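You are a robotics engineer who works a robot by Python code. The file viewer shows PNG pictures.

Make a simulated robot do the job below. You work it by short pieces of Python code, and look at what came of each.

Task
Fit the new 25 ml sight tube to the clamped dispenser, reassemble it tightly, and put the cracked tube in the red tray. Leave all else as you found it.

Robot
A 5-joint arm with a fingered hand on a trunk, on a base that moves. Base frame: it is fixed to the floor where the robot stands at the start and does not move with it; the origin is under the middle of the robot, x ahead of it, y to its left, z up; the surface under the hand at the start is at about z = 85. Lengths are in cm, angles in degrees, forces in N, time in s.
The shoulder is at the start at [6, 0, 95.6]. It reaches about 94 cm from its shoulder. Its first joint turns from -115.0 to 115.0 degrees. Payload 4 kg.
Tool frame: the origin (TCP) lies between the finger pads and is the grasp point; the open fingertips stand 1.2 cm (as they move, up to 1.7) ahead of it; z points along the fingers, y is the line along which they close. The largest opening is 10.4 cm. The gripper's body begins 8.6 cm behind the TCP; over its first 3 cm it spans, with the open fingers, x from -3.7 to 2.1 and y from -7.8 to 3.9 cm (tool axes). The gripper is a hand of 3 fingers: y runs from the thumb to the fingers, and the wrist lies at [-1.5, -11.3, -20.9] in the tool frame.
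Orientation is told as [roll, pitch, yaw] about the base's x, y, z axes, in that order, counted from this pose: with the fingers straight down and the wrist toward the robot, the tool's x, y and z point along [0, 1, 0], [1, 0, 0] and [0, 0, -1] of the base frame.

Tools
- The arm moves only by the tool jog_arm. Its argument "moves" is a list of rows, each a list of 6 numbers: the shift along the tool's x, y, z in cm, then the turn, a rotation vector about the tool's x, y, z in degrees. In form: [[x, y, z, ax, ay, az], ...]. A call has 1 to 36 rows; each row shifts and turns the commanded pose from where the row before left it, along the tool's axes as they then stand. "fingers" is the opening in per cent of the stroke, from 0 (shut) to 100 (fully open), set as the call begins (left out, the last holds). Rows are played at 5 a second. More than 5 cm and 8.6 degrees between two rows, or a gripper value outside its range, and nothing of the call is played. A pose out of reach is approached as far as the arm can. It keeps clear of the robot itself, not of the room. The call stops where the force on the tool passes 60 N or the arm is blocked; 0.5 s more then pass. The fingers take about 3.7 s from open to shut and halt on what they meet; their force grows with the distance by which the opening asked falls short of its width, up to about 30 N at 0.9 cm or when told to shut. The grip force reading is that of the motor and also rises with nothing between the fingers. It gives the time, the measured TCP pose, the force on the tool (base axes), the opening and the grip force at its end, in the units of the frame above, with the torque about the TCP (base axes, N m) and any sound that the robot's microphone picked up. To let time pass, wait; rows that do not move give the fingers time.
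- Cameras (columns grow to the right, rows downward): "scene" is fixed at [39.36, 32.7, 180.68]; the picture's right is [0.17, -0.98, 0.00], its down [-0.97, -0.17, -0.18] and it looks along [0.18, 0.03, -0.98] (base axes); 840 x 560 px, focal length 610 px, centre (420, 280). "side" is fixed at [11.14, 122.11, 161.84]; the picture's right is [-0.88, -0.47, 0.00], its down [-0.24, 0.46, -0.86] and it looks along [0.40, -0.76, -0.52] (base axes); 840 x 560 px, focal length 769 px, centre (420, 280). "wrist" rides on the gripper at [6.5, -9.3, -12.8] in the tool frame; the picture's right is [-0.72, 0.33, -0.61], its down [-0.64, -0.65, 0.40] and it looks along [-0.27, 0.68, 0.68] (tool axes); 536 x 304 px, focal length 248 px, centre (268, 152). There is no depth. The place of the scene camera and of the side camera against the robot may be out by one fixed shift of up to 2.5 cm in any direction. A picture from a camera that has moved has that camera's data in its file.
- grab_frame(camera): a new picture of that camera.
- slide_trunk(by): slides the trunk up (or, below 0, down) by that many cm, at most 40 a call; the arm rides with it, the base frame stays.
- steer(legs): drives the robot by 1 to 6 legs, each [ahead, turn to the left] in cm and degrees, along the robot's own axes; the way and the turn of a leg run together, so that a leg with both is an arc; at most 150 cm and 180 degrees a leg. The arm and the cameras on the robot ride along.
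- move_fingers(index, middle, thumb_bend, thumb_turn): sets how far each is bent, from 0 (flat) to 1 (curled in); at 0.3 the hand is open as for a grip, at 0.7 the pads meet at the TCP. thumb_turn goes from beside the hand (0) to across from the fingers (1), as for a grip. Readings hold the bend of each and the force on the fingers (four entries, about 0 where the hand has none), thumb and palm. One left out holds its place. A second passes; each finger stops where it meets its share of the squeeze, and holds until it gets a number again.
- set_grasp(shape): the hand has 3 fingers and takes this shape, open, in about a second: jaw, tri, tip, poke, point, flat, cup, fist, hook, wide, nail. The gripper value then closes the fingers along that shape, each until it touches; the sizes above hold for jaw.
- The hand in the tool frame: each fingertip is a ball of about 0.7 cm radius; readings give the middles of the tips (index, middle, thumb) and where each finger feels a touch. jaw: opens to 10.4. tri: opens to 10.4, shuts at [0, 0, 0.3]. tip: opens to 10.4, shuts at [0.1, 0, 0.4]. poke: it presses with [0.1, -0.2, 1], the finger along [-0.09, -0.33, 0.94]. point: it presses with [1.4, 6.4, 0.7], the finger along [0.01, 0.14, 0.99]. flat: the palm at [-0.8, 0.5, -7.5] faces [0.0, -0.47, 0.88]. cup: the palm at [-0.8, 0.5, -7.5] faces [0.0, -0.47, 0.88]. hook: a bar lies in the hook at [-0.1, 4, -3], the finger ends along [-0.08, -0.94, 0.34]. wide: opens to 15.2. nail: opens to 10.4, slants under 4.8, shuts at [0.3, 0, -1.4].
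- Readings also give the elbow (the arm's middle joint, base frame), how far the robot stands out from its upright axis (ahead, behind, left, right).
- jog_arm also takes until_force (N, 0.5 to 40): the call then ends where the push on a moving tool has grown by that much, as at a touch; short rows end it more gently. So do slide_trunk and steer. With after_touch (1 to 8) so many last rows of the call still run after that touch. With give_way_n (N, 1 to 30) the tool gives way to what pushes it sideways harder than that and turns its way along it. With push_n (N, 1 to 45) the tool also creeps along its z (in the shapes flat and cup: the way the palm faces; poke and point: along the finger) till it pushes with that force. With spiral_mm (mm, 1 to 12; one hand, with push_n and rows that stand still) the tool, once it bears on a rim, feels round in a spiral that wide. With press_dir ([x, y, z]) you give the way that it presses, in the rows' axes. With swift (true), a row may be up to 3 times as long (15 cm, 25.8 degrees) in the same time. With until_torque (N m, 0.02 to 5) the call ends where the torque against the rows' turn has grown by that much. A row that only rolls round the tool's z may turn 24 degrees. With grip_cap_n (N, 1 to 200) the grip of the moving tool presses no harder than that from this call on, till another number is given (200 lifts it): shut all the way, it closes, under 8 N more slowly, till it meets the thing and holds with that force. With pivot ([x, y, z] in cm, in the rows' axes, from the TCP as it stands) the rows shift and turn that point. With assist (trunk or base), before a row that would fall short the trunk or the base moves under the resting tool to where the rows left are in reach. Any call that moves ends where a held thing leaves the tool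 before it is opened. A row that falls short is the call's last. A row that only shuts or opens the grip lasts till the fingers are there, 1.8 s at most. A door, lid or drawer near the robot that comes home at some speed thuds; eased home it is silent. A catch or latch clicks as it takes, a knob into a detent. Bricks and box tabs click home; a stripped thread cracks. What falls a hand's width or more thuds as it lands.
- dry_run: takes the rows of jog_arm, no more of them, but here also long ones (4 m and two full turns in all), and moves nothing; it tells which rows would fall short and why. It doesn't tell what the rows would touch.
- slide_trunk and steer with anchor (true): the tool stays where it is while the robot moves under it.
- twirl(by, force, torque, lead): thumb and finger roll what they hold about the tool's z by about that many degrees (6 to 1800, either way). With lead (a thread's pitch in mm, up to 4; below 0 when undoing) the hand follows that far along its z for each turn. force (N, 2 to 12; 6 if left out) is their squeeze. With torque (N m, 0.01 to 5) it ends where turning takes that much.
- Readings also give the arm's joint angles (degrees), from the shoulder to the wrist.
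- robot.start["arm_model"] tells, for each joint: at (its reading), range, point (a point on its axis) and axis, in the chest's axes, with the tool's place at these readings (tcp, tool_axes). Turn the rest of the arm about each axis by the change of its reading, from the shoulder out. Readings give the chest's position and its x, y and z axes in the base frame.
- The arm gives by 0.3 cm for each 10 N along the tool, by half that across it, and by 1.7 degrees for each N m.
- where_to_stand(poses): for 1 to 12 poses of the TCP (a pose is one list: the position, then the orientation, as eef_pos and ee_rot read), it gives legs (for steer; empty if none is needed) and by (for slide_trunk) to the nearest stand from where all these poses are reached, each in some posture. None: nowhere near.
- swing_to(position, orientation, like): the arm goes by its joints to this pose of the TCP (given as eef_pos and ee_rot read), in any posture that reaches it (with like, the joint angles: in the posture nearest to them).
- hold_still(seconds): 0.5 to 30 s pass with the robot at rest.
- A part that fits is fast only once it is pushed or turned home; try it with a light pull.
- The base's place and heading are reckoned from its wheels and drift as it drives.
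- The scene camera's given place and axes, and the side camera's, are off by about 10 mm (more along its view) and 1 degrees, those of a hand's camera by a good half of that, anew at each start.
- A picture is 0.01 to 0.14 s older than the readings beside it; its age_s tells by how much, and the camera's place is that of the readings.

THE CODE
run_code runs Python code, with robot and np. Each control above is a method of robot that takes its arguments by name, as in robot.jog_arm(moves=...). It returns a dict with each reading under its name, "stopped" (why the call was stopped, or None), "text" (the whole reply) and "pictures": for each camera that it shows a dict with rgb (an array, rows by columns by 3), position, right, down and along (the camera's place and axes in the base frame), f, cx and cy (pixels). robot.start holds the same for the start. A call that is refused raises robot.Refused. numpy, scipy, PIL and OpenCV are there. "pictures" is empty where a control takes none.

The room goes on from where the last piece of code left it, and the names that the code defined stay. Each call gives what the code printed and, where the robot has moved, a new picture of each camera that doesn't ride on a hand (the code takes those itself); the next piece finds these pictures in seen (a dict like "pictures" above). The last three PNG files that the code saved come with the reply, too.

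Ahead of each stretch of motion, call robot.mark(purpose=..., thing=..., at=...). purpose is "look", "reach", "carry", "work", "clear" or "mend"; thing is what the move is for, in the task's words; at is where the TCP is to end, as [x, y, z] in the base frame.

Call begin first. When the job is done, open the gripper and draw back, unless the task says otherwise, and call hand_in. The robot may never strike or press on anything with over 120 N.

Request:
begin()

```text
The code runs in /workdir/runs/start0.
clock: 0.0
eef_pos: [46.26, 30.49, 101.94]
ee_rot: [0.5, 0.0, 34.7]
ft_force: [-0.1, 0.2, -0.2]
moment: [0.01, 0.0, -0.03]
width: 10.34
gripper_force: 0.1
shape: jaw
bend: [0.3, 0.3, 0.3, 0.97]
finger forces: [0.0, 0.0, 0.1, 0.1, 0.1, 0.0]
fingertips: [[0.54, 5.84, 0.25], [-1.05, 5.94, 0.34], [0.07, -5.93, 0.14]]
joint angles: [-35.3, 0.5, 0.0, 106.3, 0.0, 36.3, 0.8]
elbow: [9.39, 2.33, 129.63]
trunk travel left (down, up): [-46.9, 52.1]
robot x, y, heading: [-0.38, -0.05, 0.1]
stands out: [53.6, 28.6, 35.3, 32.6]
chest position: [-0.09, -0.04, 95.51]
chest axes: [[1.0, 0.0, 0.0], [0.0, 1.0, -0.0001], [0.0, 0.0001, 1.0]]
at 0 s; pictures: scene, side
```

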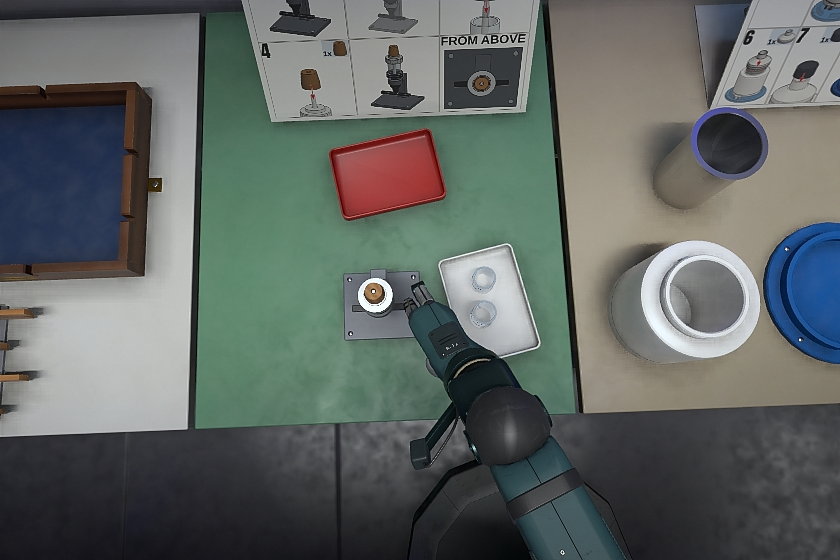

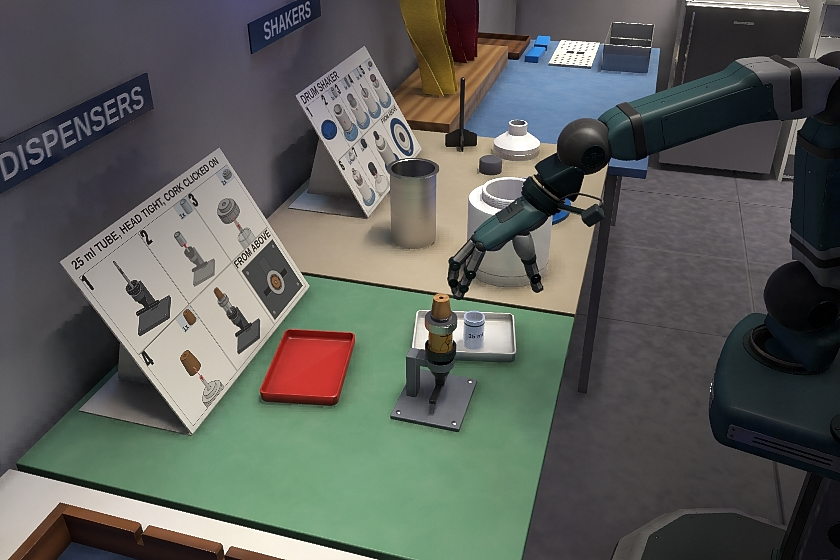

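```python
from PIL import Image
import json
st=robot.start
print({k:(v if k not in('pictures','text') else None) for k,v in st.items()})
P=st['pictures']
for k,p in P.items(): print(k,{a:b for a,b in p.items() if a!='rgb'})
def crop(p,box,s,name):
    im=Image.fromarray(np.asarray(p['rgb']).astype(np.uint8)).crop(box)
    im=im.resize((int(im.width*s),int(im.height*s)),Image.LANCZOS); im.save(name)
crop(P['side'],(50,140,320,440),4,'a.png')
crop(P['side'],(380,270,530,440),6,'b.png')
crop(P['scene'],(330,230,550,370),5,'c.png')
```

```text
{'stopped': None, 'text': None, 'clock': 0.0, 'eef_pos': [46.26, 30.49, 101.94], 'ee_rot': [0.5, 0.0, 34.7], 'ft_force': [-0.1, 0.2, -0.2], 'moment': [0.01, 0.0, -0.03], 'width': 10.34, 'gripper_force': 0.1, 'shape': 'jaw', 'bend': [0.3, 0.3, 0.3, 0.97], 'finger forces': [0.0, 0.0, 0.1, 0.1, 0.1, 0.0], 'fingertips': [[0.54, 5.84, 0.25], [-1.05, 5.94, 0.34], [0.07, -5.93, 0.14]], 'joint angles': [-35.3, 0.5, 0.0, 106.3, 0.0, 36.3, 0.8], 'elbow': [9.39, 2.33, 129.63], 'trunk travel left (down, up)': [-46.9, 52.1], 'robot x, y, heading': [-0.38, -0.05, 0.1], 'stands out': [53.6, 28.6, 35.3, 32.6], 'chest position': [-0.09, -0.04, 95.51], 'chest axes': [[1.0, 0.0, 0.0], [0.0, 1.0, -0.0001], [0.0, 0.0001, 1.0]], 'pictures': None, 'arm_model': {'at': [-35.32, 0.46, 0.0, 106.27, 0.0, 36.27, 0.77], 'range': [[-112.0, 112.0], [-18.0, 155.0], [0.0, 0.0], [2.0, 147.0], [0.0, 0.0], [-115.0, 115.0], [-172.0, 172.0]], 'point': [[6.0, -0.01, -9.99], [6.0, -0.01, 0.01], [6.07, 0.03, 10.19], [9.27, 2.3, 33.91], [19.01, 9.2, 34.23], [37.86, 22.56, 27.29], [41.3, 24.99, 21.7]], 'axis': [[0.0, 0.0001, -1.0], [-0.5781, 0.816, 0.0001], [0.0, 0.0, 0.0], [-0.5781, 0.816, 0.0001], [0.0, 0.0, 0.0], [-0.5781, 0.816, 0.0001], [0.491, 0.348, -0.7986]], 'slides':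 [False, False, False, False, False, False, False], 'tcp': [46.23, 30.4, 6.38], 'tool_axes': [[-0.5693, 0.8221, 0.0082], [0.8221, 0.5694, 0.0], [-0.0046, 0.0067, -1.0]]}}
scene {'position': array([ 39.36,  32.7 , 180.68]), 'right': array([ 0.1747, -0.9846,  0.    ]), 'down': array([-0.968 , -0.1718, -0.1828]), 'along': array([ 0.18  ,  0.0319, -0.9831]), 'f': 610.2, 'cx': 420.0, 'cy': 280.0, 'age_s': 0.068}
wrist {'position': array([ 35.08,  30.37, 114.89]), 'right': array([ 0.6811, -0.4087,  0.6075]), 'down': array([-0.1731, -0.8961, -0.4088]), 'along': array([ 0.7115,  0.1733, -0.681 ]), 'f': 248.2, 'cx': 268.0, 'cy': 152.0, 'age_s': 0.034}
side {'position': array([ 11.14, 122.11, 161.84]), 'right': array([-0.8839, -0.4676,  0.    ]), 'down': array([-0.2416,  0.4566, -0.8562]), 'along': array([ 0.4004, -0.7568, -0.5166]), 'f': 769.3, 'cx': 420.0, 'cy': 280.0, 'age_s': 0.093}
at 0 s; pictures: a.png, b.png, c.png
```

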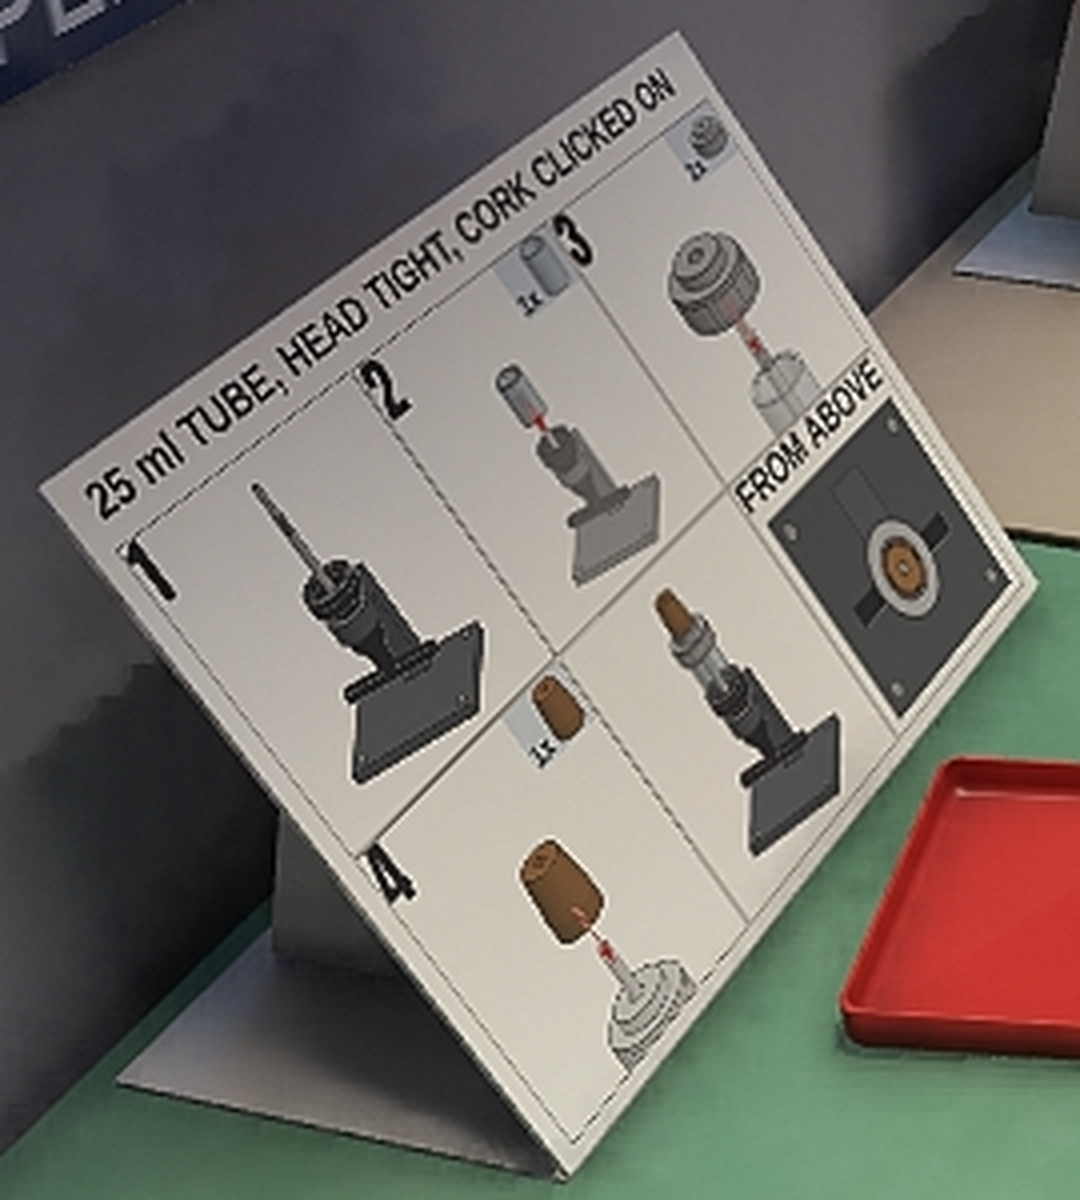

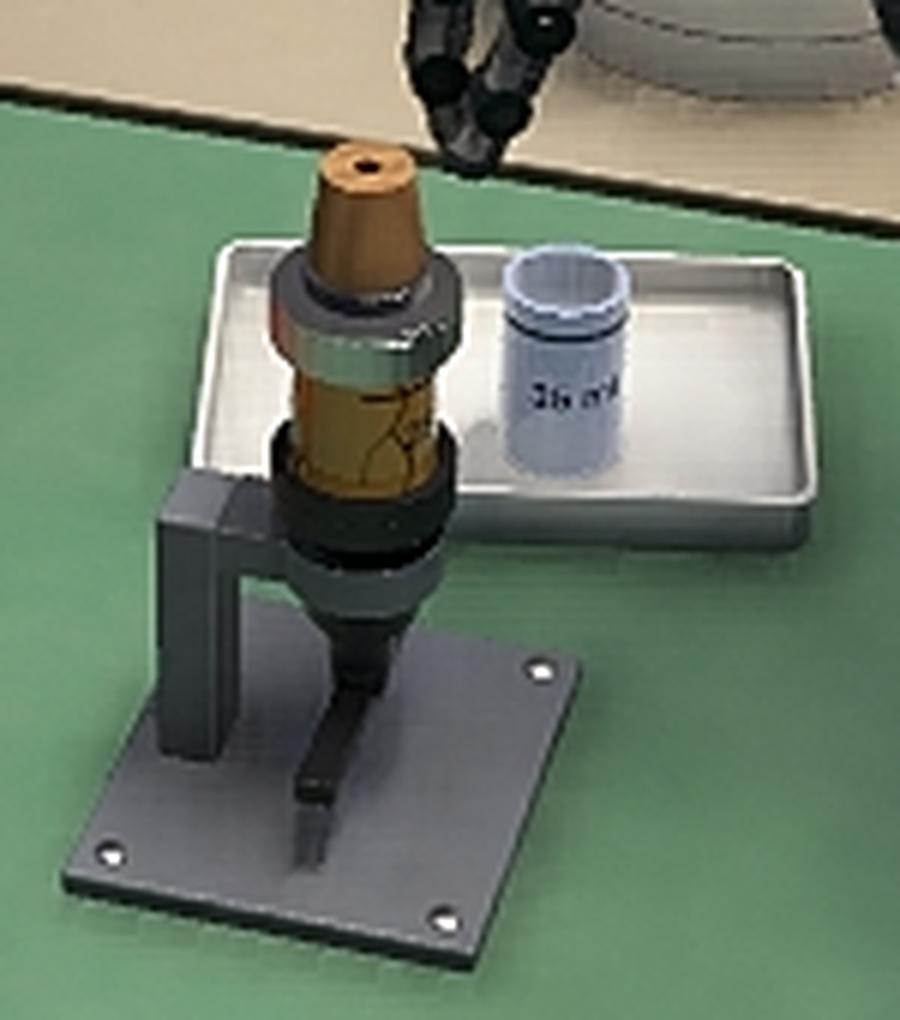

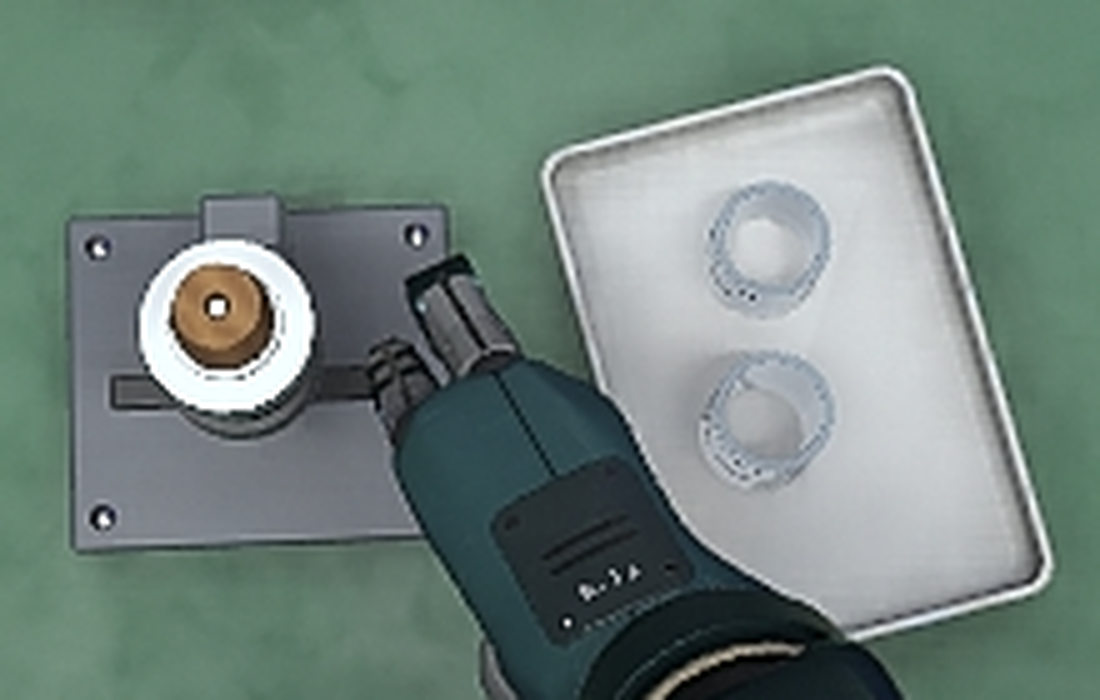

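```python
crop(P['wrist'],(0,0,536,304),2.5,'a.png')
crop(P['scene'],(235,0,545,130),4,'b.png')
def stack(cam,n=8):
    ims=[];
    for i in range(n):
        r=robot.grab_frame(camera=cam); p=r['pictures'][cam]; ims.append(np.asarray(p['rgb']).astype(float))
    p=dict(p); p['rgb']=np.mean(ims,0); return p
S=stack('side'); crop(S,(450,300,500,360),16,'c.png')
print(robot.grab_frame(camera='side')['text'])
```

```text
taken
at 0 s; pictures: a.png, b.png, c.png
```

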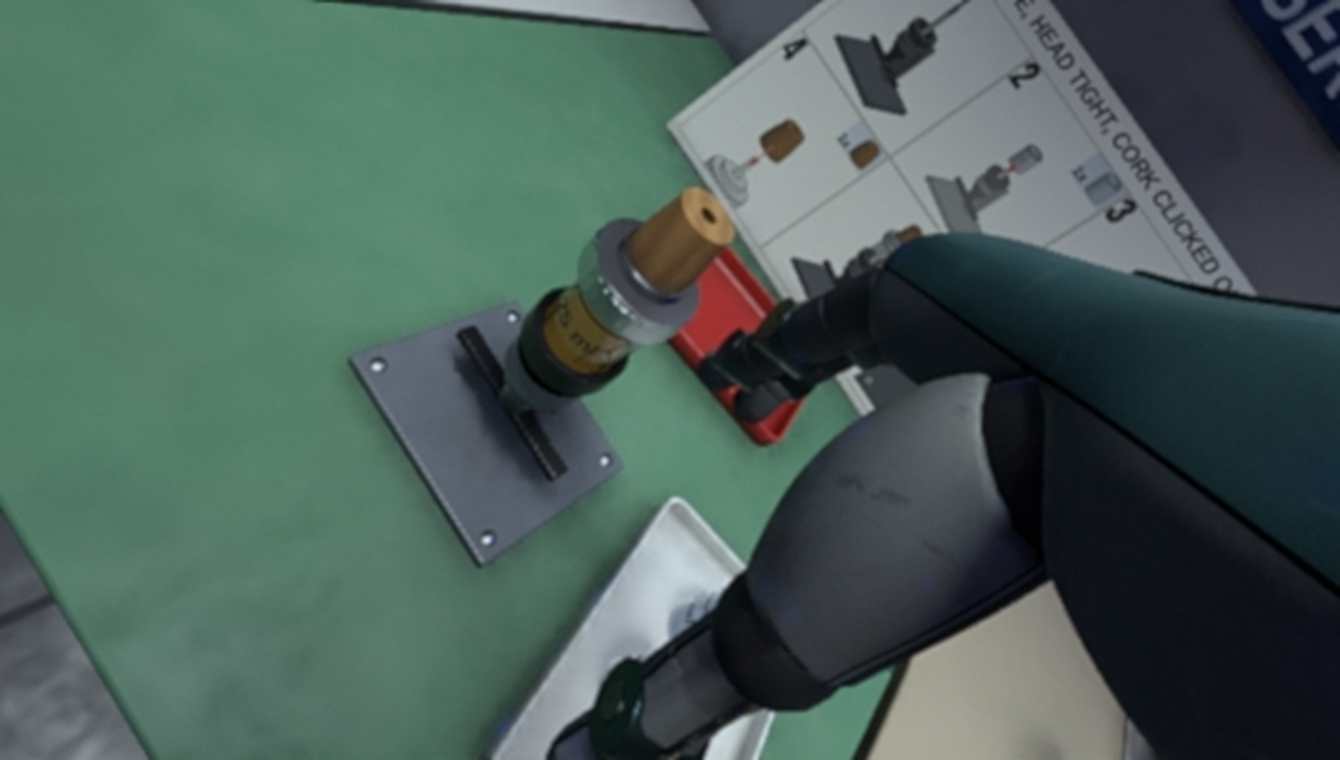

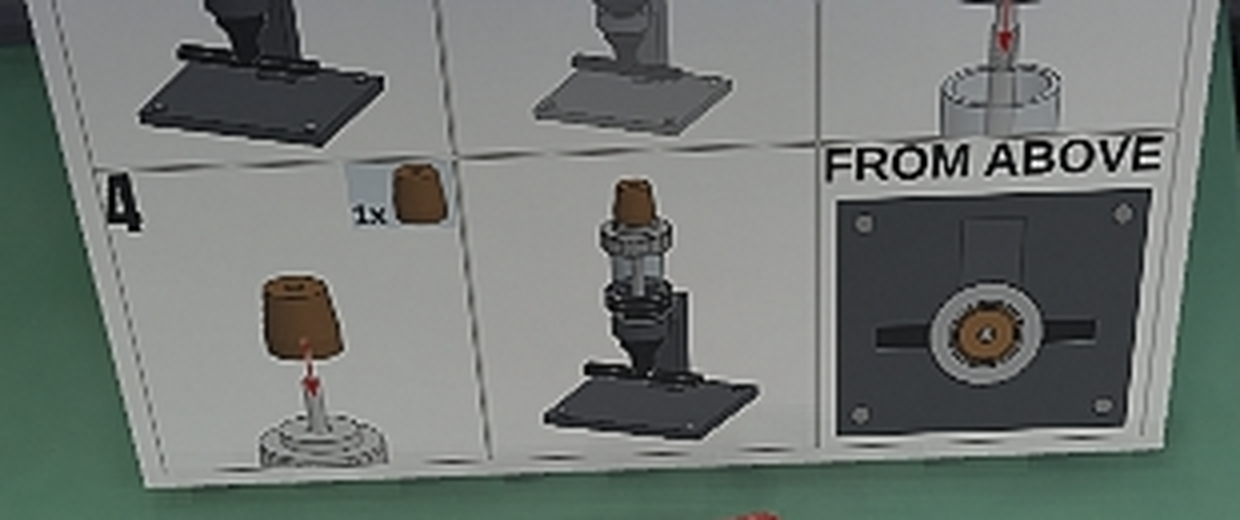

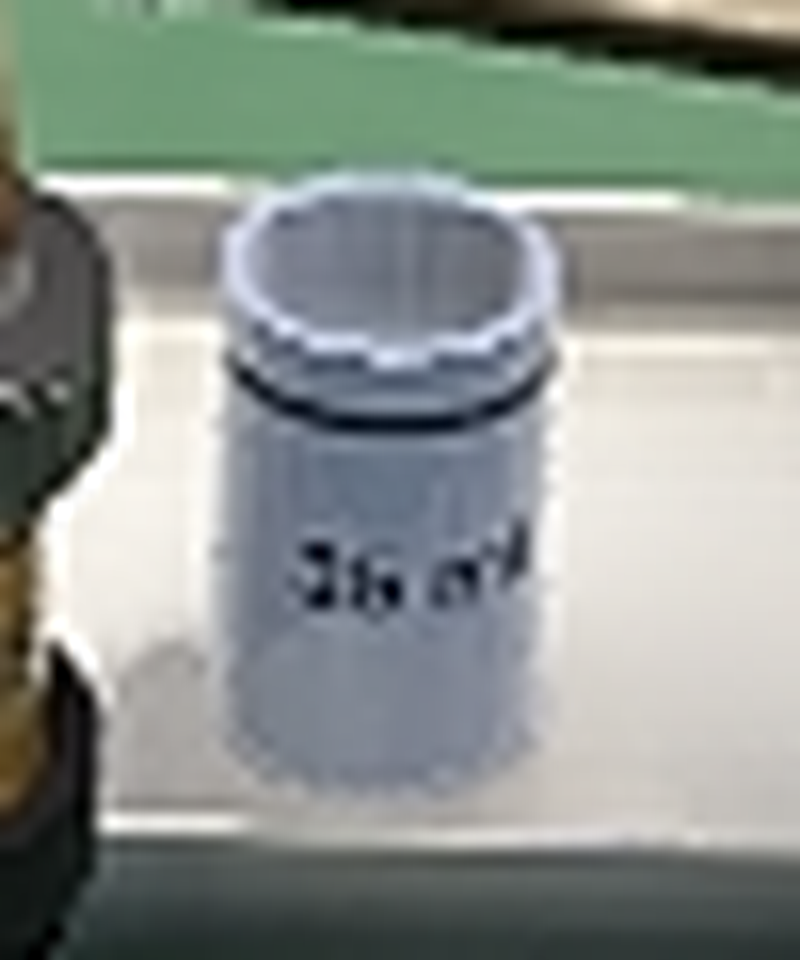

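```python
from PIL import ImageDraw
C0=stack('scene'); W0=stack('wrist'); S0=S
def gcrop(p,box,s,name,step=10,pts=None,gain=1.0):
    a=np.asarray(p['rgb']).astype(float)
    if gain!=1: a=255*(a/255)**(1/gain)
    im=Image.fromarray(np.clip(a,0,255).astype(np.uint8)).crop(box)
    im=im.resize((int(im.width*s),int(im.height*s)),Image.BICUBIC)
    d=ImageDraw.Draw(im)
    for x in range((box[0]//step+1)*step,box[2],step):
        X=(x-box[0])*s; d.line([X,0,X,8],fill=(255,255,0)); d.text((X+2,8),str(x),fill=(255,255,0))
    for y in range((box[1]//step+1)*step,box[3],step):
        Y=(y-box[1])*s; d.line([0,Y,8,Y],fill=(255,255,0)); d.text((10,Y-5),str(y),fill=(255,255,0))
    if pts is not None:
        for q in pts:
            X=(q[0]-box[0])*s;Y=(q[1]-box[1])*s; d.ellipse([X-1.5,Y-1.5,X+1.5,Y+1.5],fill=(255,0,255))
    if name: im.save(name)
    return im
def proj(p,X):
    d=np.asarray(X,float)-p['position']; z=d@p['along']
    return np.stack([p['cx']+p['f']*(d@p['right'])/z,p['cy']+p['f']*(d@p['down'])/z],-1)
def ray(p,u,v):
    d=p['along']+p['right']*(u-p['cx'])/p['f']+p['down']*(v-p['cy'])/p['f']; return d/np.linalg.norm(d)
def onz(p,u,v,z):
    d=ray(p,u,v); return p['position']+d*(z-p['position'][2])/d[2]
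from scipy.spatial.transform import Rotation as Rot
R00=np.array([[0,1,0],[1,0,0],[0,0,-1.]]).T
def Rof(rpy): return Rot.from_euler('xyz',rpy,degrees=True).as_matrix()@R00
def tips(r): return np.array(r['eef_pos'])+np.array(r['fingertips'])@Rof(r['ee_rot']).T
print(Rof(st['ee_rot']).T, tips(st))
gcrop(S0,(420,230,560,330),8,'a.png',pts=proj(S0,tips(st)),gain=1.5)
gcrop(C0,(335,255,455,345),10,'b.png',pts=proj(C0,tips(st)),gain=1.2)
gcrop(W0,(130,60,330,240),6,'c.png',pts=proj(W0,tips(st)),gain=1.4)
```

```text
[[-0.56925785  0.82211274  0.00872654]
 [ 0.82214404  0.56927952  0.        ]
 [-0.00496784  0.00717447 -0.99996192]] [[ 50.75268     34.26032691 101.69472185]
 [ 51.73956728  33.01074132 101.59085008]
 [ 41.34414229  27.17272474 101.80061619]]
at 0 s; pictures: a.png, b.png, c.png
```

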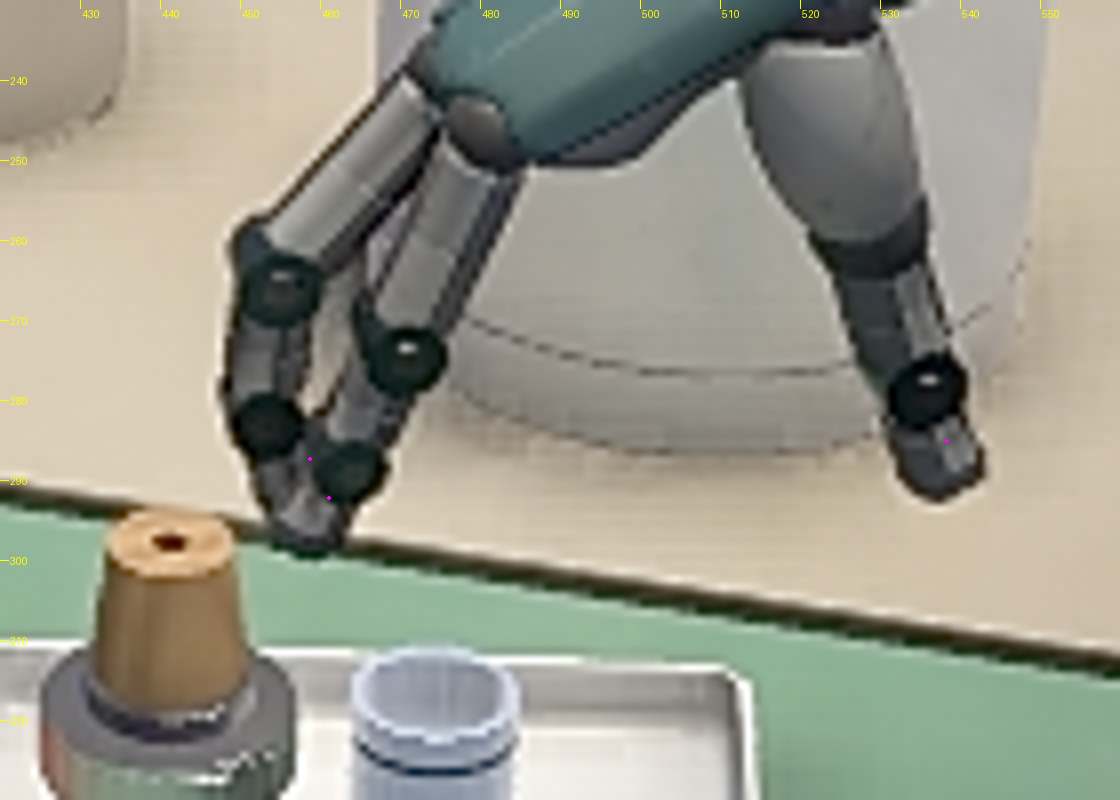

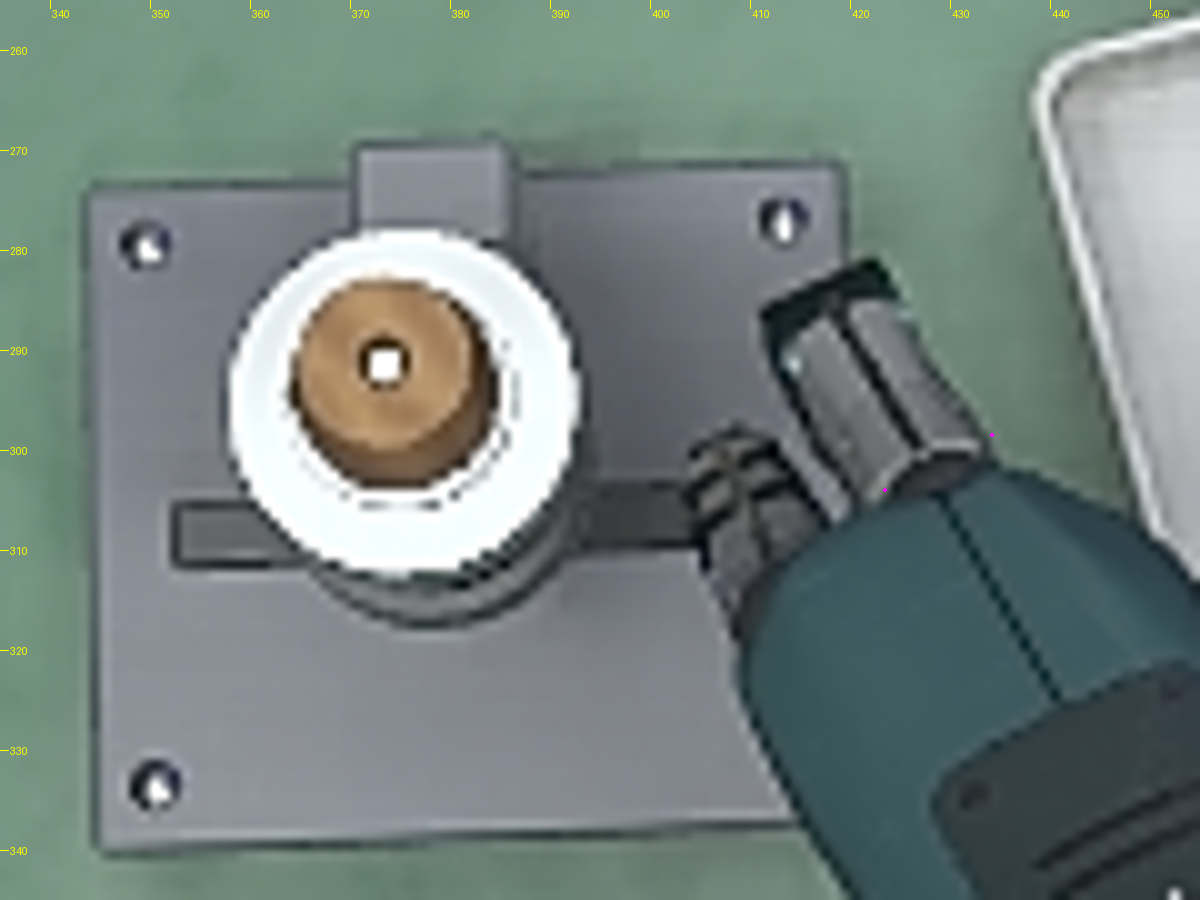

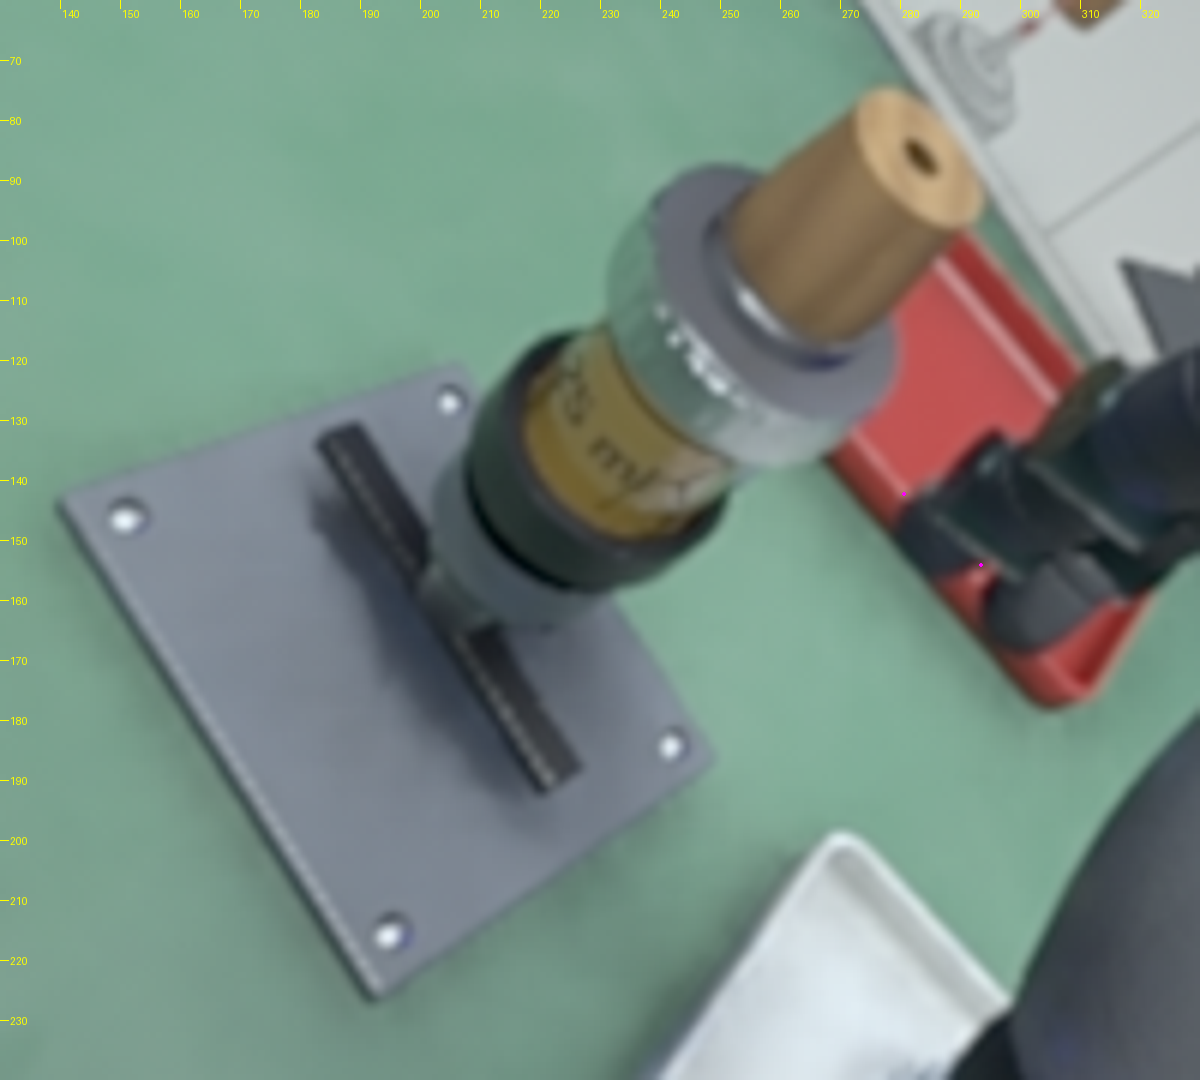

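```python
from scipy.optimize import least_squares
W0['eef']=np.array(st['eef_pos']); W0['R']=Rof(st['ee_rot'])
for p,n in((W0,'wrist'),(S0,'side'),(C0,'scene')): p['cam']=n
obs=[]  # (pic, name or xyz, u, v, sigma)
def add(p,d,s=0.4):
    for k,uv in d.items(): obs.append((p,k,uv[0],uv[1],s))
add(C0,dict(FL=(349.5,279.4),FR=(413.3,277.0),NL=(350.6,333.4),cork=(373.3,291.2),cardL=(271.5,122),cardR=(526.5,112)))
add(S0,dict(FL=(398.5,412.5),NL=(454.2,423.2),NR=(470,381.5),cork=(441.2,297.8),cardL=(191.8,435),cardR=(310,285.5)))
add(W0,dict(NL=(151.2,146.2),FL=(205.1,126.7),FR=(242,184.2),NR=(195,215.5),cork=(283.4,86.2),cardL=(266.8,50)))
T=tips(st)
obs+= [(S0,T[2],537.3,287.0,1.2),(S0,T[0],458.5,294.3,1.2),(W0,T[1],300.8,161.5,2.0),(W0,T[0],286.5,148,2.5)]
def cor(p,x):
    q=dict(p)
    i={'scene':0,'side':6,'wrist':12}[p['cam']]
    dp=x[i:i+3]; dr=np.radians(x[i+3:i+6])
    if p['cam']=='wrist': dp=p['R']@dp; dr=p['R']@dr
    else: dp=dp+x[18:21]
    M=Rot.from_rotvec(dr).as_matrix()
    q['position']=p['position']+dp
    for k in('right','down','along'): q[k]=M@p[k]
    return q
def tri(lst):
    A=np.zeros((3,3));b=np.zeros(3)
    for p,u,v in lst:
        d=ray(p,u,v);M=np.eye(3)-np.outer(d,d);A+=M;b+=M@p['position']
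    return np.linalg.solve(A,b)
def BA(verbose=True,extra=None):
    names=sorted({o[1] for o in obs if isinstance(o[1],str)})
    X0=[tri([(o[0],o[2],o[3]) for o in obs if isinstance(o[1],str) and o[1]==n]) for n in names]
    x0=np.r_[np.zeros(21),np.ravel(X0)]
    sig=np.r_[[.8]*3,[.7]*3,[.8]*3,[.7]*3,[.45]*3,[.45]*3,[1.2]*3]
    def f(x):
        pt={n:x[21+3*i:24+3*i] for i,n in enumerate(names)}
        r=[]
        for p,k,u,v,s in obs:
            r+=list((proj(cor(p,x),pt[k] if isinstance(k,str) else k)-[u,v])/s)
        r+=list(x[:21]/sig)
        sc=np.array([pt[k] for k in('FL','FR','NL','NR')]); r+=list((sc[:,2]-sc[:,2].mean())/0.02)
        r+=list((pt['FL']+pt['NR']-pt['FR']-pt['NL'])[:2]/0.02)
        r.append((pt['cardL'][2]-pt['cardR'][2])/0.05)
        if extra: r+=list(extra(pt,x))
        return np.array(r)
    s=least_squares(f,x0); x=s.x
    sd=np.sqrt(np.diag(np.linalg.inv(s.jac.T@s.jac)))
    pt={n:x[21+3*i:24+3*i] for i,n in enumerate(names)}
    if verbose:
        print('cost',s.cost); print(np.round(x[:21].reshape(-1,3),2))
        for i,n in enumerate(names): print(n,pt[n].round(2),sd[21+3*i:24+3*i].round(2))
        print([(o[0]['cam'],o[1] if isinstance(o[1],str) else 'tip',np.round(s.fun[2*i:2*i+2]*o[4],1).tolist()) for i,o in enumerate(obs) if np.abs(s.fun[2*i:2*i+2]).max()>1])
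    return x,pt
X,pt=BA()
print(np.mean([pt[k] for k in('FL','FR','NL','NR')],0))
gcrop(S0,(410,285,490,385),12,'a.png',gain=1.3)
gcrop(C0,(455,255,515,340),14,'b.png',gain=0.6)
```

```text
cost 4.785469561685862
[[ 0.32 -0.14  0.06]
 [-0.41 -0.03 -0.82]
 [-0.4  -0.31  0.06]
 [ 0.3  -0.15  0.31]
 [ 0.57  0.24  0.2 ]
 [-0.02  0.47 -0.12]
 [-0.18 -1.    0.26]]
FL [55.35 44.82 85.39] [0.2  0.17 0.26]
FR [57.42 34.89 85.39] [0.21 0.16 0.26]
NL [46.92 43.08 85.39] [0.16 0.16 0.26]
NR [48.99 33.15 85.39] [0.17 0.16 0.26]
cardL [79.78 62.69 84.91] [0.42 0.32 0.36]
cardR [88.57 20.6  84.92] [0.52 0.33 0.37]
cork [ 51.31  39.   103.68] [0.15 0.13 0.14]
[]
[52.17076692 38.98246524 85.38612882]
at 0 s; pictures: a.png, b.png
```

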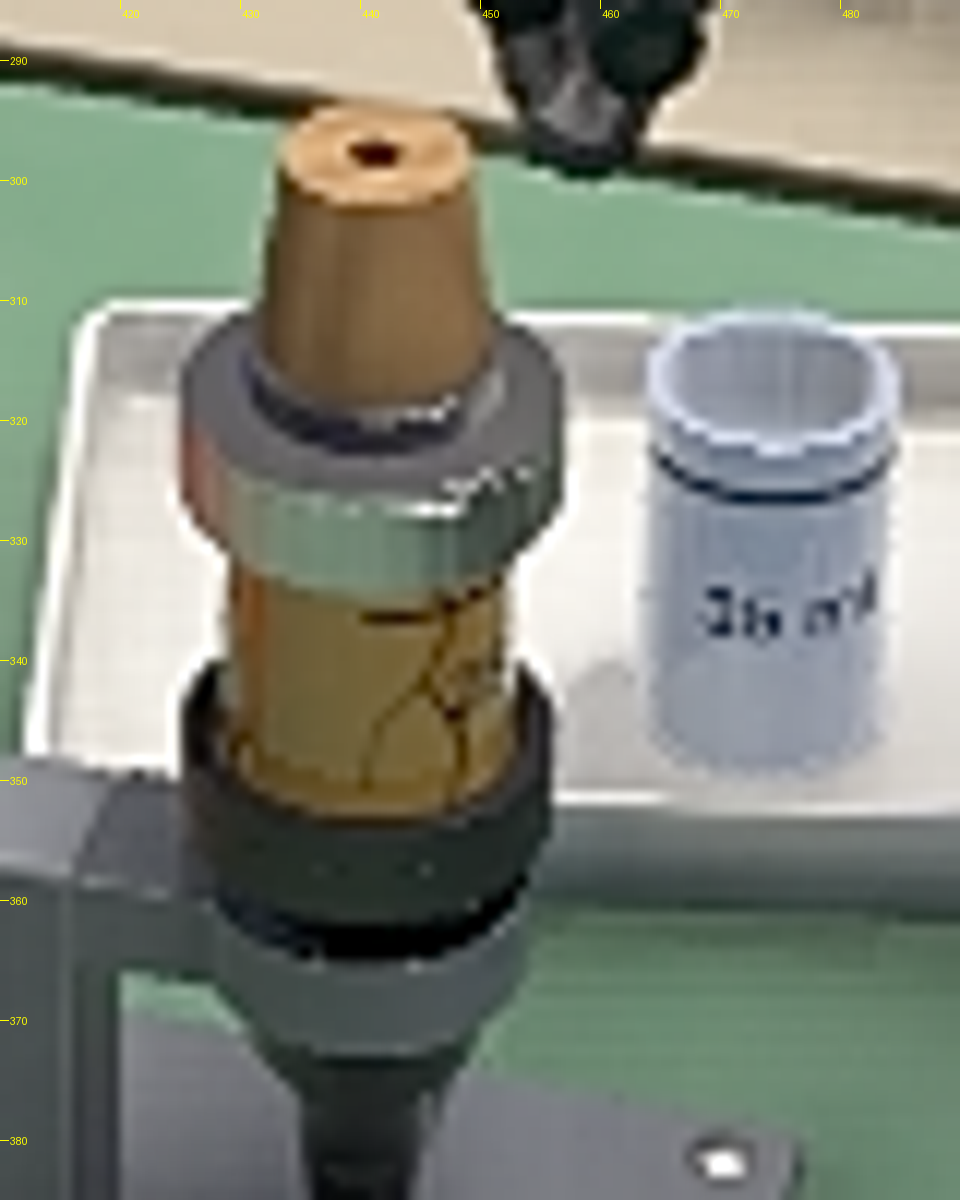

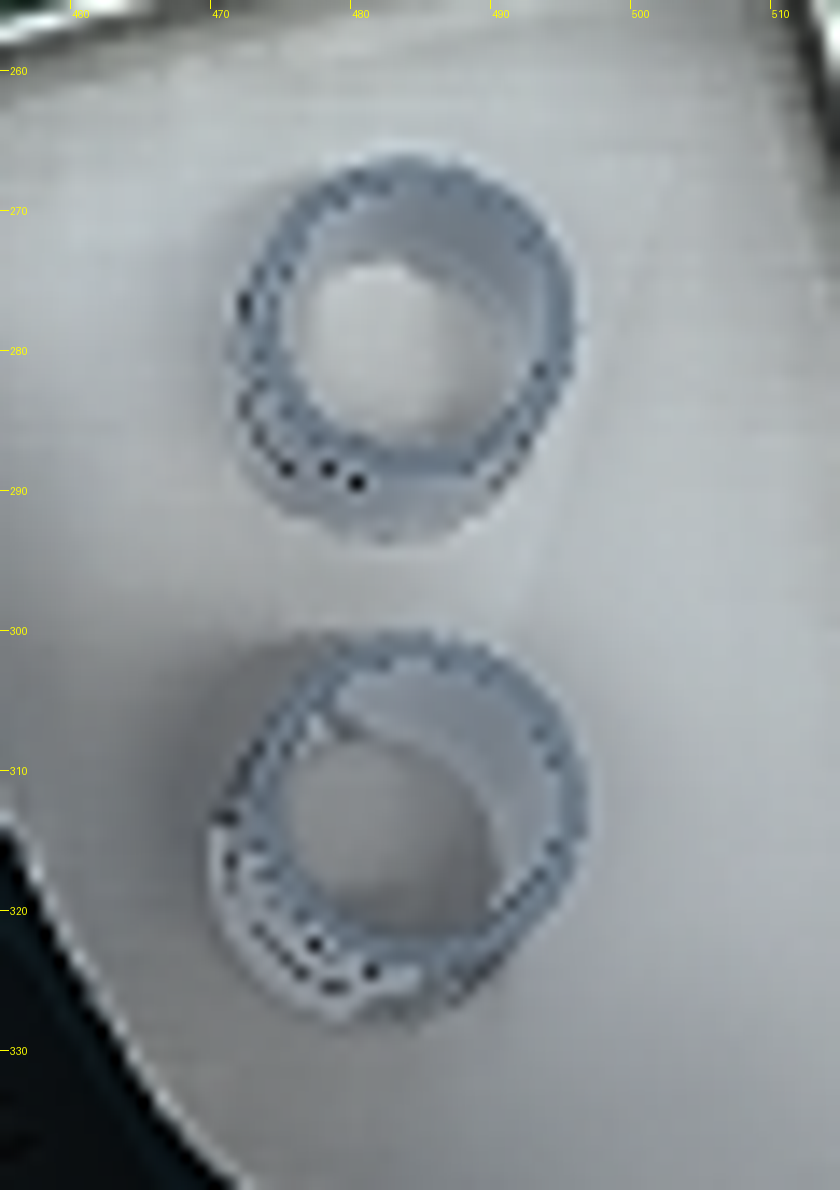

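```python
def circ(c,r,n=60):
    t=np.linspace(0,2*np.pi,n,endpoint=False); return np.array(c)+np.c_[r*np.cos(t),r*np.sin(t),0*t]
ax=pt['cork'][:2]
model=[(103.68,1.13),(100.9,1.4),(100.35,2.3),(98.8,2.3),(95.35,2.3),(94.0,2.3)]
pp=np.vstack([circ([*ax,z],r) for z,r in model])
Sc,Cc,Wc=cor(S0,X),cor(C0,X),cor(W0,X)
nt=tri([(Sc,474.4,316.8),(Cc,485.2,311.8)]); print('near top',nt)
nb=tri([(Sc,473.7,343.3),(Cc,481,317)]); print('near bottom',nb)
print('far bottom',onz(Cc,481.8,283,nb[2]),'far top',[onz(Cc,484.8,277.8,z) for z in(89,89.5,90,90.5)])
ft=onz(Cc,484.8,277.8,89.5)
pp=np.vstack([pp,circ(nt,1.7),circ([*nt[:2],nb[2]],1.7),circ(ft,1.7),circ([*ft[:2],nb[2]],1.7)])
gcrop(S0,(410,285,490,385),11,'a.png',gain=1.3,pts=proj(Sc,pp))
gcrop(W0,(180,60,340,280),5,'b.png',gain=1.3,pts=proj(Wc,pp))
for n,uv in dict(red=(388,174),r1=(330,151),r2=(430,129),r3=(446,198),r4=(345,220),w1=(439,261),w2=(511,243),w3=(541,347),e1=(196,429),e2=(578,413),e3=(206,13)).items(): print(n,onz(Cc,*uv,86 if n[0]!='e' else 85).round(1))
```

```text
near top [52.97306533 23.21776073 90.48101666]
near bottom [52.86512253 23.27000031 85.12164853]
far bottom [58.25734605 23.91066991 85.12164853] far top [array([58.37638704, 23.88067307, 89.        ]), array([58.27378286, 23.92240948, 89.5       ]), array([58.17117869, 23.96414589, 90.        ]), array([58.06857452, 24.0058823 , 90.5       ])]
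red [73.5 41.7 86. ]
r1 [75.9 51.8 86. ]
r2 [82.4 36.2 86. ]
r3 [71.  31.7 86. ]
r4 [64.7 47.2 86. ]
w1 [60.5 31.2 86. ]
w2 [65.3 20.3 86. ]
w3 [49.6 13.5 86. ]
e1 [28.8 63.8 85. ]
e2 [40.5  6.4 85. ]
e3 [97.7 78.  85. ]
at 0 s; pictures: a.png, b.png
```

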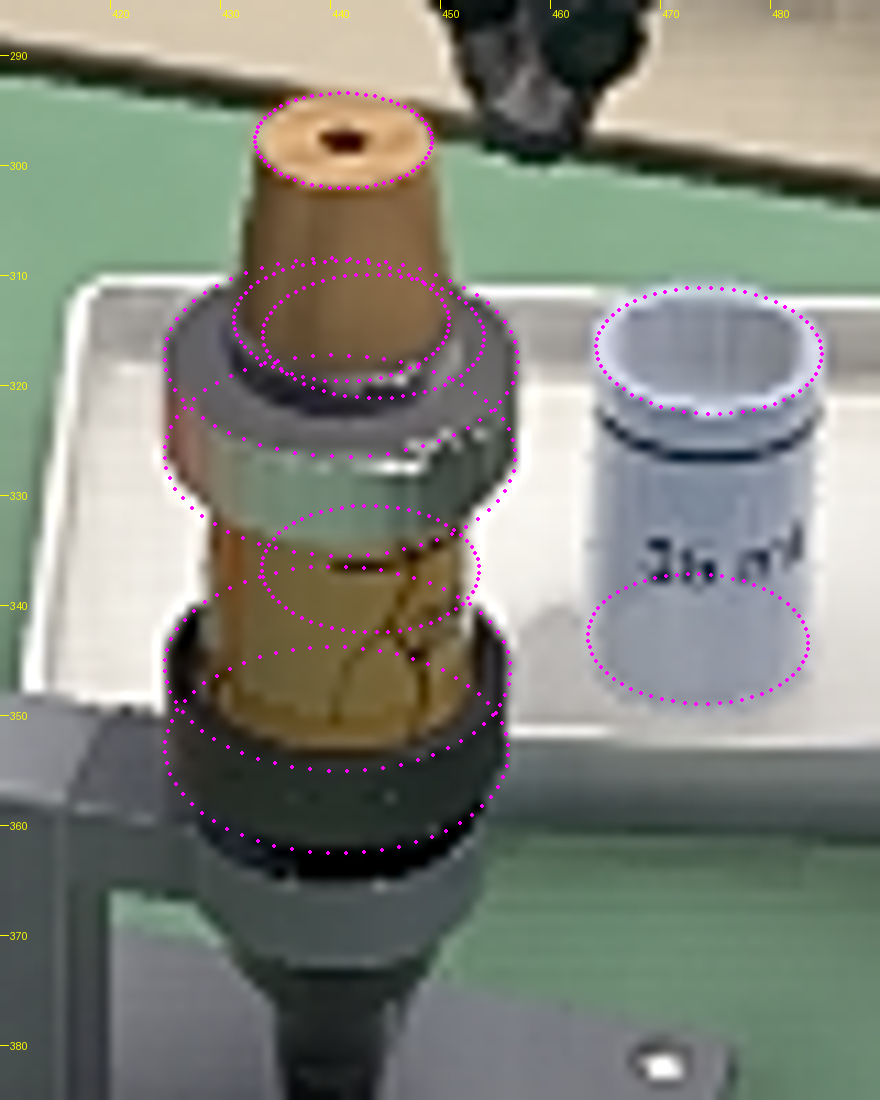

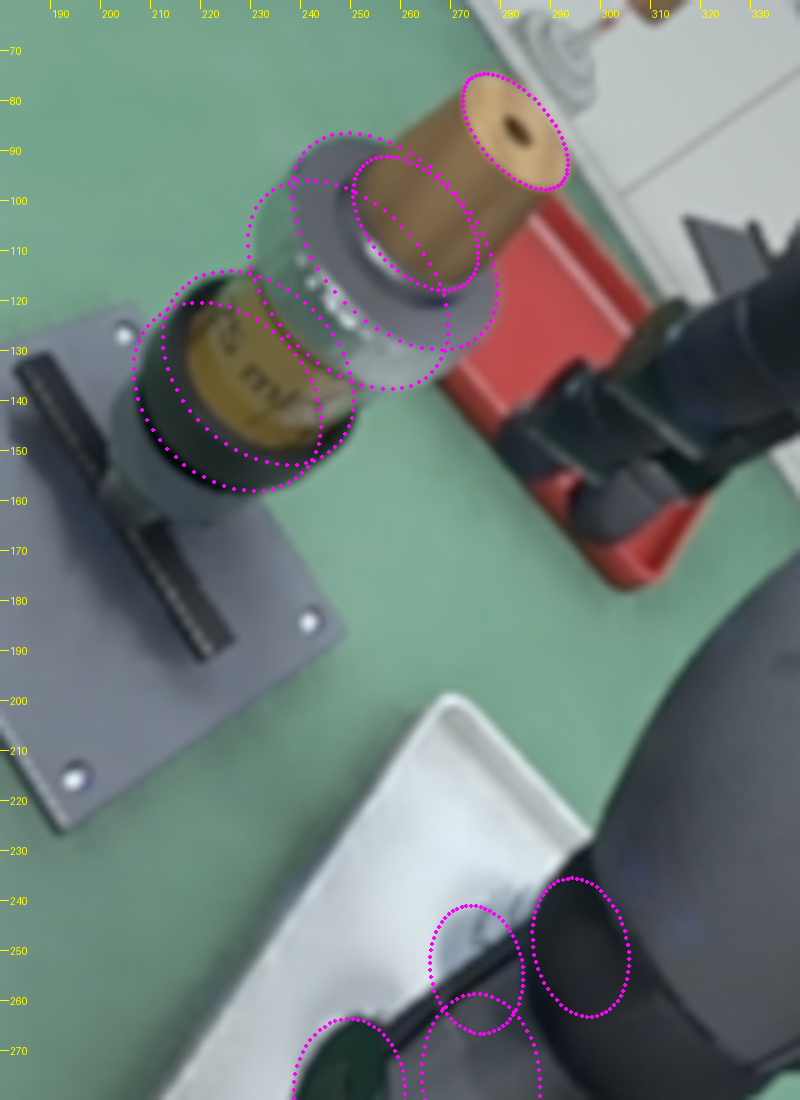

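```python
AM=st['arm_model']
def FK(q,chest):
    p=np.array(AM['tcp'],float); R=np.array(AM['tool_axes']).T
    for j in (6,5,3,1,0):
        a=np.array(AM['axis'][j]); a=a/np.linalg.norm(a)
        M=Rot.from_rotvec(a*np.radians(q[j]-AM['at'][j])).as_matrix(); o=np.array(AM['point'][j])
        p=o+M@(p-o); R=M@R
    return p+np.array(chest),R
last=st
a_t=np.array(AM['tool_axes'])@np.array(AM['axis'][6]); w_t=np.array(AM['tool_axes'])@(np.array(AM['point'][5])-AM['tcp'])
print(a_t,w_t)
def Rat(p,beta=0.):
    # tool frame with y level, leaning beta about y, that the 5-joint arm can take at p
    sh=np.array(last['chest position'][:2])+[6,-0.01]
    def mk(y): return Rof([0,0,y])@Rot.from_euler('y',beta,degrees=True).as_matrix()
    def e(y):
        R=mk(y); w=(np.array(p)+R@w_t)[:2]-sh; a=(R@a_t)[:2]
        return np.arctan2(w[0]*a[1]-w[1]*a[0],w@a)
    from scipy.optimize import brentq
    az=np.degrees(np.arctan2(p[1]-sh[1],p[0]-sh[0]))
    return mk(brentq(e,az-70,az+70))
def rpy(R): return Rot.from_matrix(R@R00.T).as_euler('xyz',degrees=True)
print(rpy(Rat(st['eef_pos'])),rpy(Rat([51.3,39,104])))
cmd=[np.array(st['eef_pos']),Rof(st['ee_rot'])]
def sync(r=None):
    r=r or last; cmd[0]=np.array(r['eef_pos']); cmd[1]=Rof(r['ee_rot'])
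def path(wps,step=3.0,rad=2.5,ease=True):
    # waypoints [x,y,z,(beta)] with rounded corners, eased at both ends
    b0=np.degrees(np.arcsin(np.clip(cmd[1][2,0],-1,1)))
    W=[np.r_[cmd[0],b0]]+[np.r_[w,0.][:4] if len(w)==3 else np.array(w,float) for w in wps]
    D=[W[0]]
    for i in range(1,len(W)-1):
        la=np.linalg.norm((W[i]-W[i-1])[:3]); lb=np.linalg.norm((W[i+1]-W[i])[:3])
        rr=rad[i-1] if np.ndim(rad) else rad
        A=W[i]+(W[i-1]-W[i])*min(rr/la,.5); B=W[i]+(W[i+1]-W[i])*min(rr/lb,.5)
        for t in np.linspace(0,1,12): D.append((1-t)**2*A+2*t*(1-t)*W[i]+t*t*B)
    D.append(W[-1]); D=np.array(D)
    s=np.r_[0,np.cumsum(np.linalg.norm(np.diff(D[:,:3],axis=0),axis=1)+1e-9)]
    n=max(1,int(np.ceil(s[-1]/step*(1.3 if ease else 1)-1e-6)))
    t=np.arange(1,n+1)/n
    if ease: t=0.4*t+0.6*(3*t*t-2*t**3)
    return np.stack([np.interp(t*s[-1],s,D[:,k]) for k in range(4)],1)
def rows_of(Q):
    p,R=cmd; rows=[]
    for q in Q:
        R2=Rat(q[:3],q[3]); rows.append([float(v) for v in np.r_[R.T@(q[:3]-p),Rot.from_matrix(R.T@R2).as_rotvec(degrees=True)]]); p,R=q[:3].copy(),R2
    return rows,p,R
def show(r):
    print('|',{k:r.get(k) for k in('clock','stopped','eef_pos','ee_rot','ft_force','moment','width','gripper_force','finger forces','fingertips','chest position')})
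    known=('clock','eef_pos','ee_rot','ft_force','moment','width','gripper_force','shape','bend','finger forces','fingertips','joint angles','elbow','trunk travel','robot x','stands out','chest ')
    for l in r['text'].splitlines():
        if not l.startswith(known): print('  >',l)
def go(wps,step=3.0,rad=2.5,ease=True,pad=0,**kw):
    global last
    rows,p,R=rows_of(path(wps,step,rad,ease)); rows+=[[0]*6]*pad
    r=robot.jog_arm(moves=rows,**kw); last=r
    if r['stopped']: sync(r)
    else: cmd[0],cmd[1]=p,R
    show(r); return r
def still(n=1,**kw):
    global last
    r=robot.jog_arm(moves=[[0]*6]*n,**kw); last=r; show(r); return r
def snap(cam,n=4):
    p=stack(cam,n); p['cam']=cam; p['eef']=np.array(last['eef_pos']); p['R']=Rof(last['ee_rot']); return p
def tcp_for(c,z,off=(-0.25,0),beta=0):
    p=np.array([c[0],c[1],z],float)
    for i in range(3):
        R=Rat(p,beta); d=R@[off[0],off[1],0]; p[:2]=np.array(c[:2])-d[:2]
    return p
hv=tcp_for(ax,106.0); print(hv)
Q=path([[46.6,31.2,106.3],hv],step=2.5); print(Q.round(2))
print(robot.dry_run(moves=rows_of(Q)[0])['text'])
for tgt in([46,51,86.3],[53,52,86.3],[73,41.5,88],[58.3,23.9,88.3,15],[58.3,23.9,88.3,-15],[51.3,39,110]):
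    tgt=np.r_[tgt,0][:4]; print(tgt,rpy(Rat(tgt[:3],tgt[3])).round(1),robot.dry_run(moves=rows_of(path([tgt],step=2.5))[0])['text'])
```

```text
[1.598000e-05 6.018023e-01 7.986730e-01] [ -1.508761 -11.345073 -20.924026]
[ 0.          0.         35.41155922] [ 0.          0.         39.26099713]
[ 51.15565751  39.19780078 106.        ]
[[4.6350e+01 3.0680e+01 1.0309e+02 3.7000e-01]
 [4.6540e+01 3.1050e+01 1.0488e+02 1.6000e-01]
 [4.7380e+01 3.2570e+01 1.0615e+02 1.0000e-02]
 [4.8560e+01 3.4630e+01 1.0617e+02 0.0000e+00]
 [4.9670e+01 3.6590e+01 1.0610e+02 0.0000e+00]
 [5.0580e+01 3.8190e+01 1.0604e+02 0.0000e+00]
 [5.1160e+01 3.9200e+01 1.0600e+02 0.0000e+00]]
every row is in reach
fingertips at the last pose, as now bent (base frame): [[55.2, 43.3, 105.7], [56.4, 42.0, 105.6], [46.6, 35.4, 105.8]]
[46.  51.  86.3  0. ] [ 0.   0.  50.5] every row is in reach
fingertips at the last pose, as now bent (base frame): [[49.2, 55.8, 86.0], [50.6, 54.8, 85.9], [42.2, 46.4, 86.1]]
[53.  52.  86.3  0. ] [ 0.   0.  46.6] every row is in reach
fingertips at the last pose, as now bent (base frame): [[56.5, 56.5, 86.0], [57.8, 55.4, 85.9], [48.9, 47.6, 86.1]]
[73.  41.5 88.   0. ] [ 0.   0.  30.7] every row is in reach
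fingertips at the last pose, as now bent (base frame): [[77.7, 44.9, 87.7], [78.6, 43.5, 87.6], [67.9, 38.4, 87.8]]
[58.3 23.9 88.3 15. ] [15.   0.   2.8] every row is in reach
fingertips at the last pose, as now bent (base frame): [[64.0, 24.8, 88.2], [64.2, 23.2, 87.6], [52.4, 23.6, 88.1]]
[ 58.3  23.9  88.3 -15. ] [-15.    0.   43.6] every row is in reach
fingertips at the last pose, as now bent (base frame): [[62.1, 28.2, 87.9], [63.3, 27.0, 88.2], [54.0, 19.7, 88.1]]
[ 51.3  39.  110.    0. ] [ 0.   0.  39.3] every row is in reach
fingertips at the last pose, as now bent (base frame): [[55.4, 43.1, 109.7], [56.5, 41.8, 109.6], [46.7, 35.2, 109.8]]
at 0 s; pictures: scene, side
```

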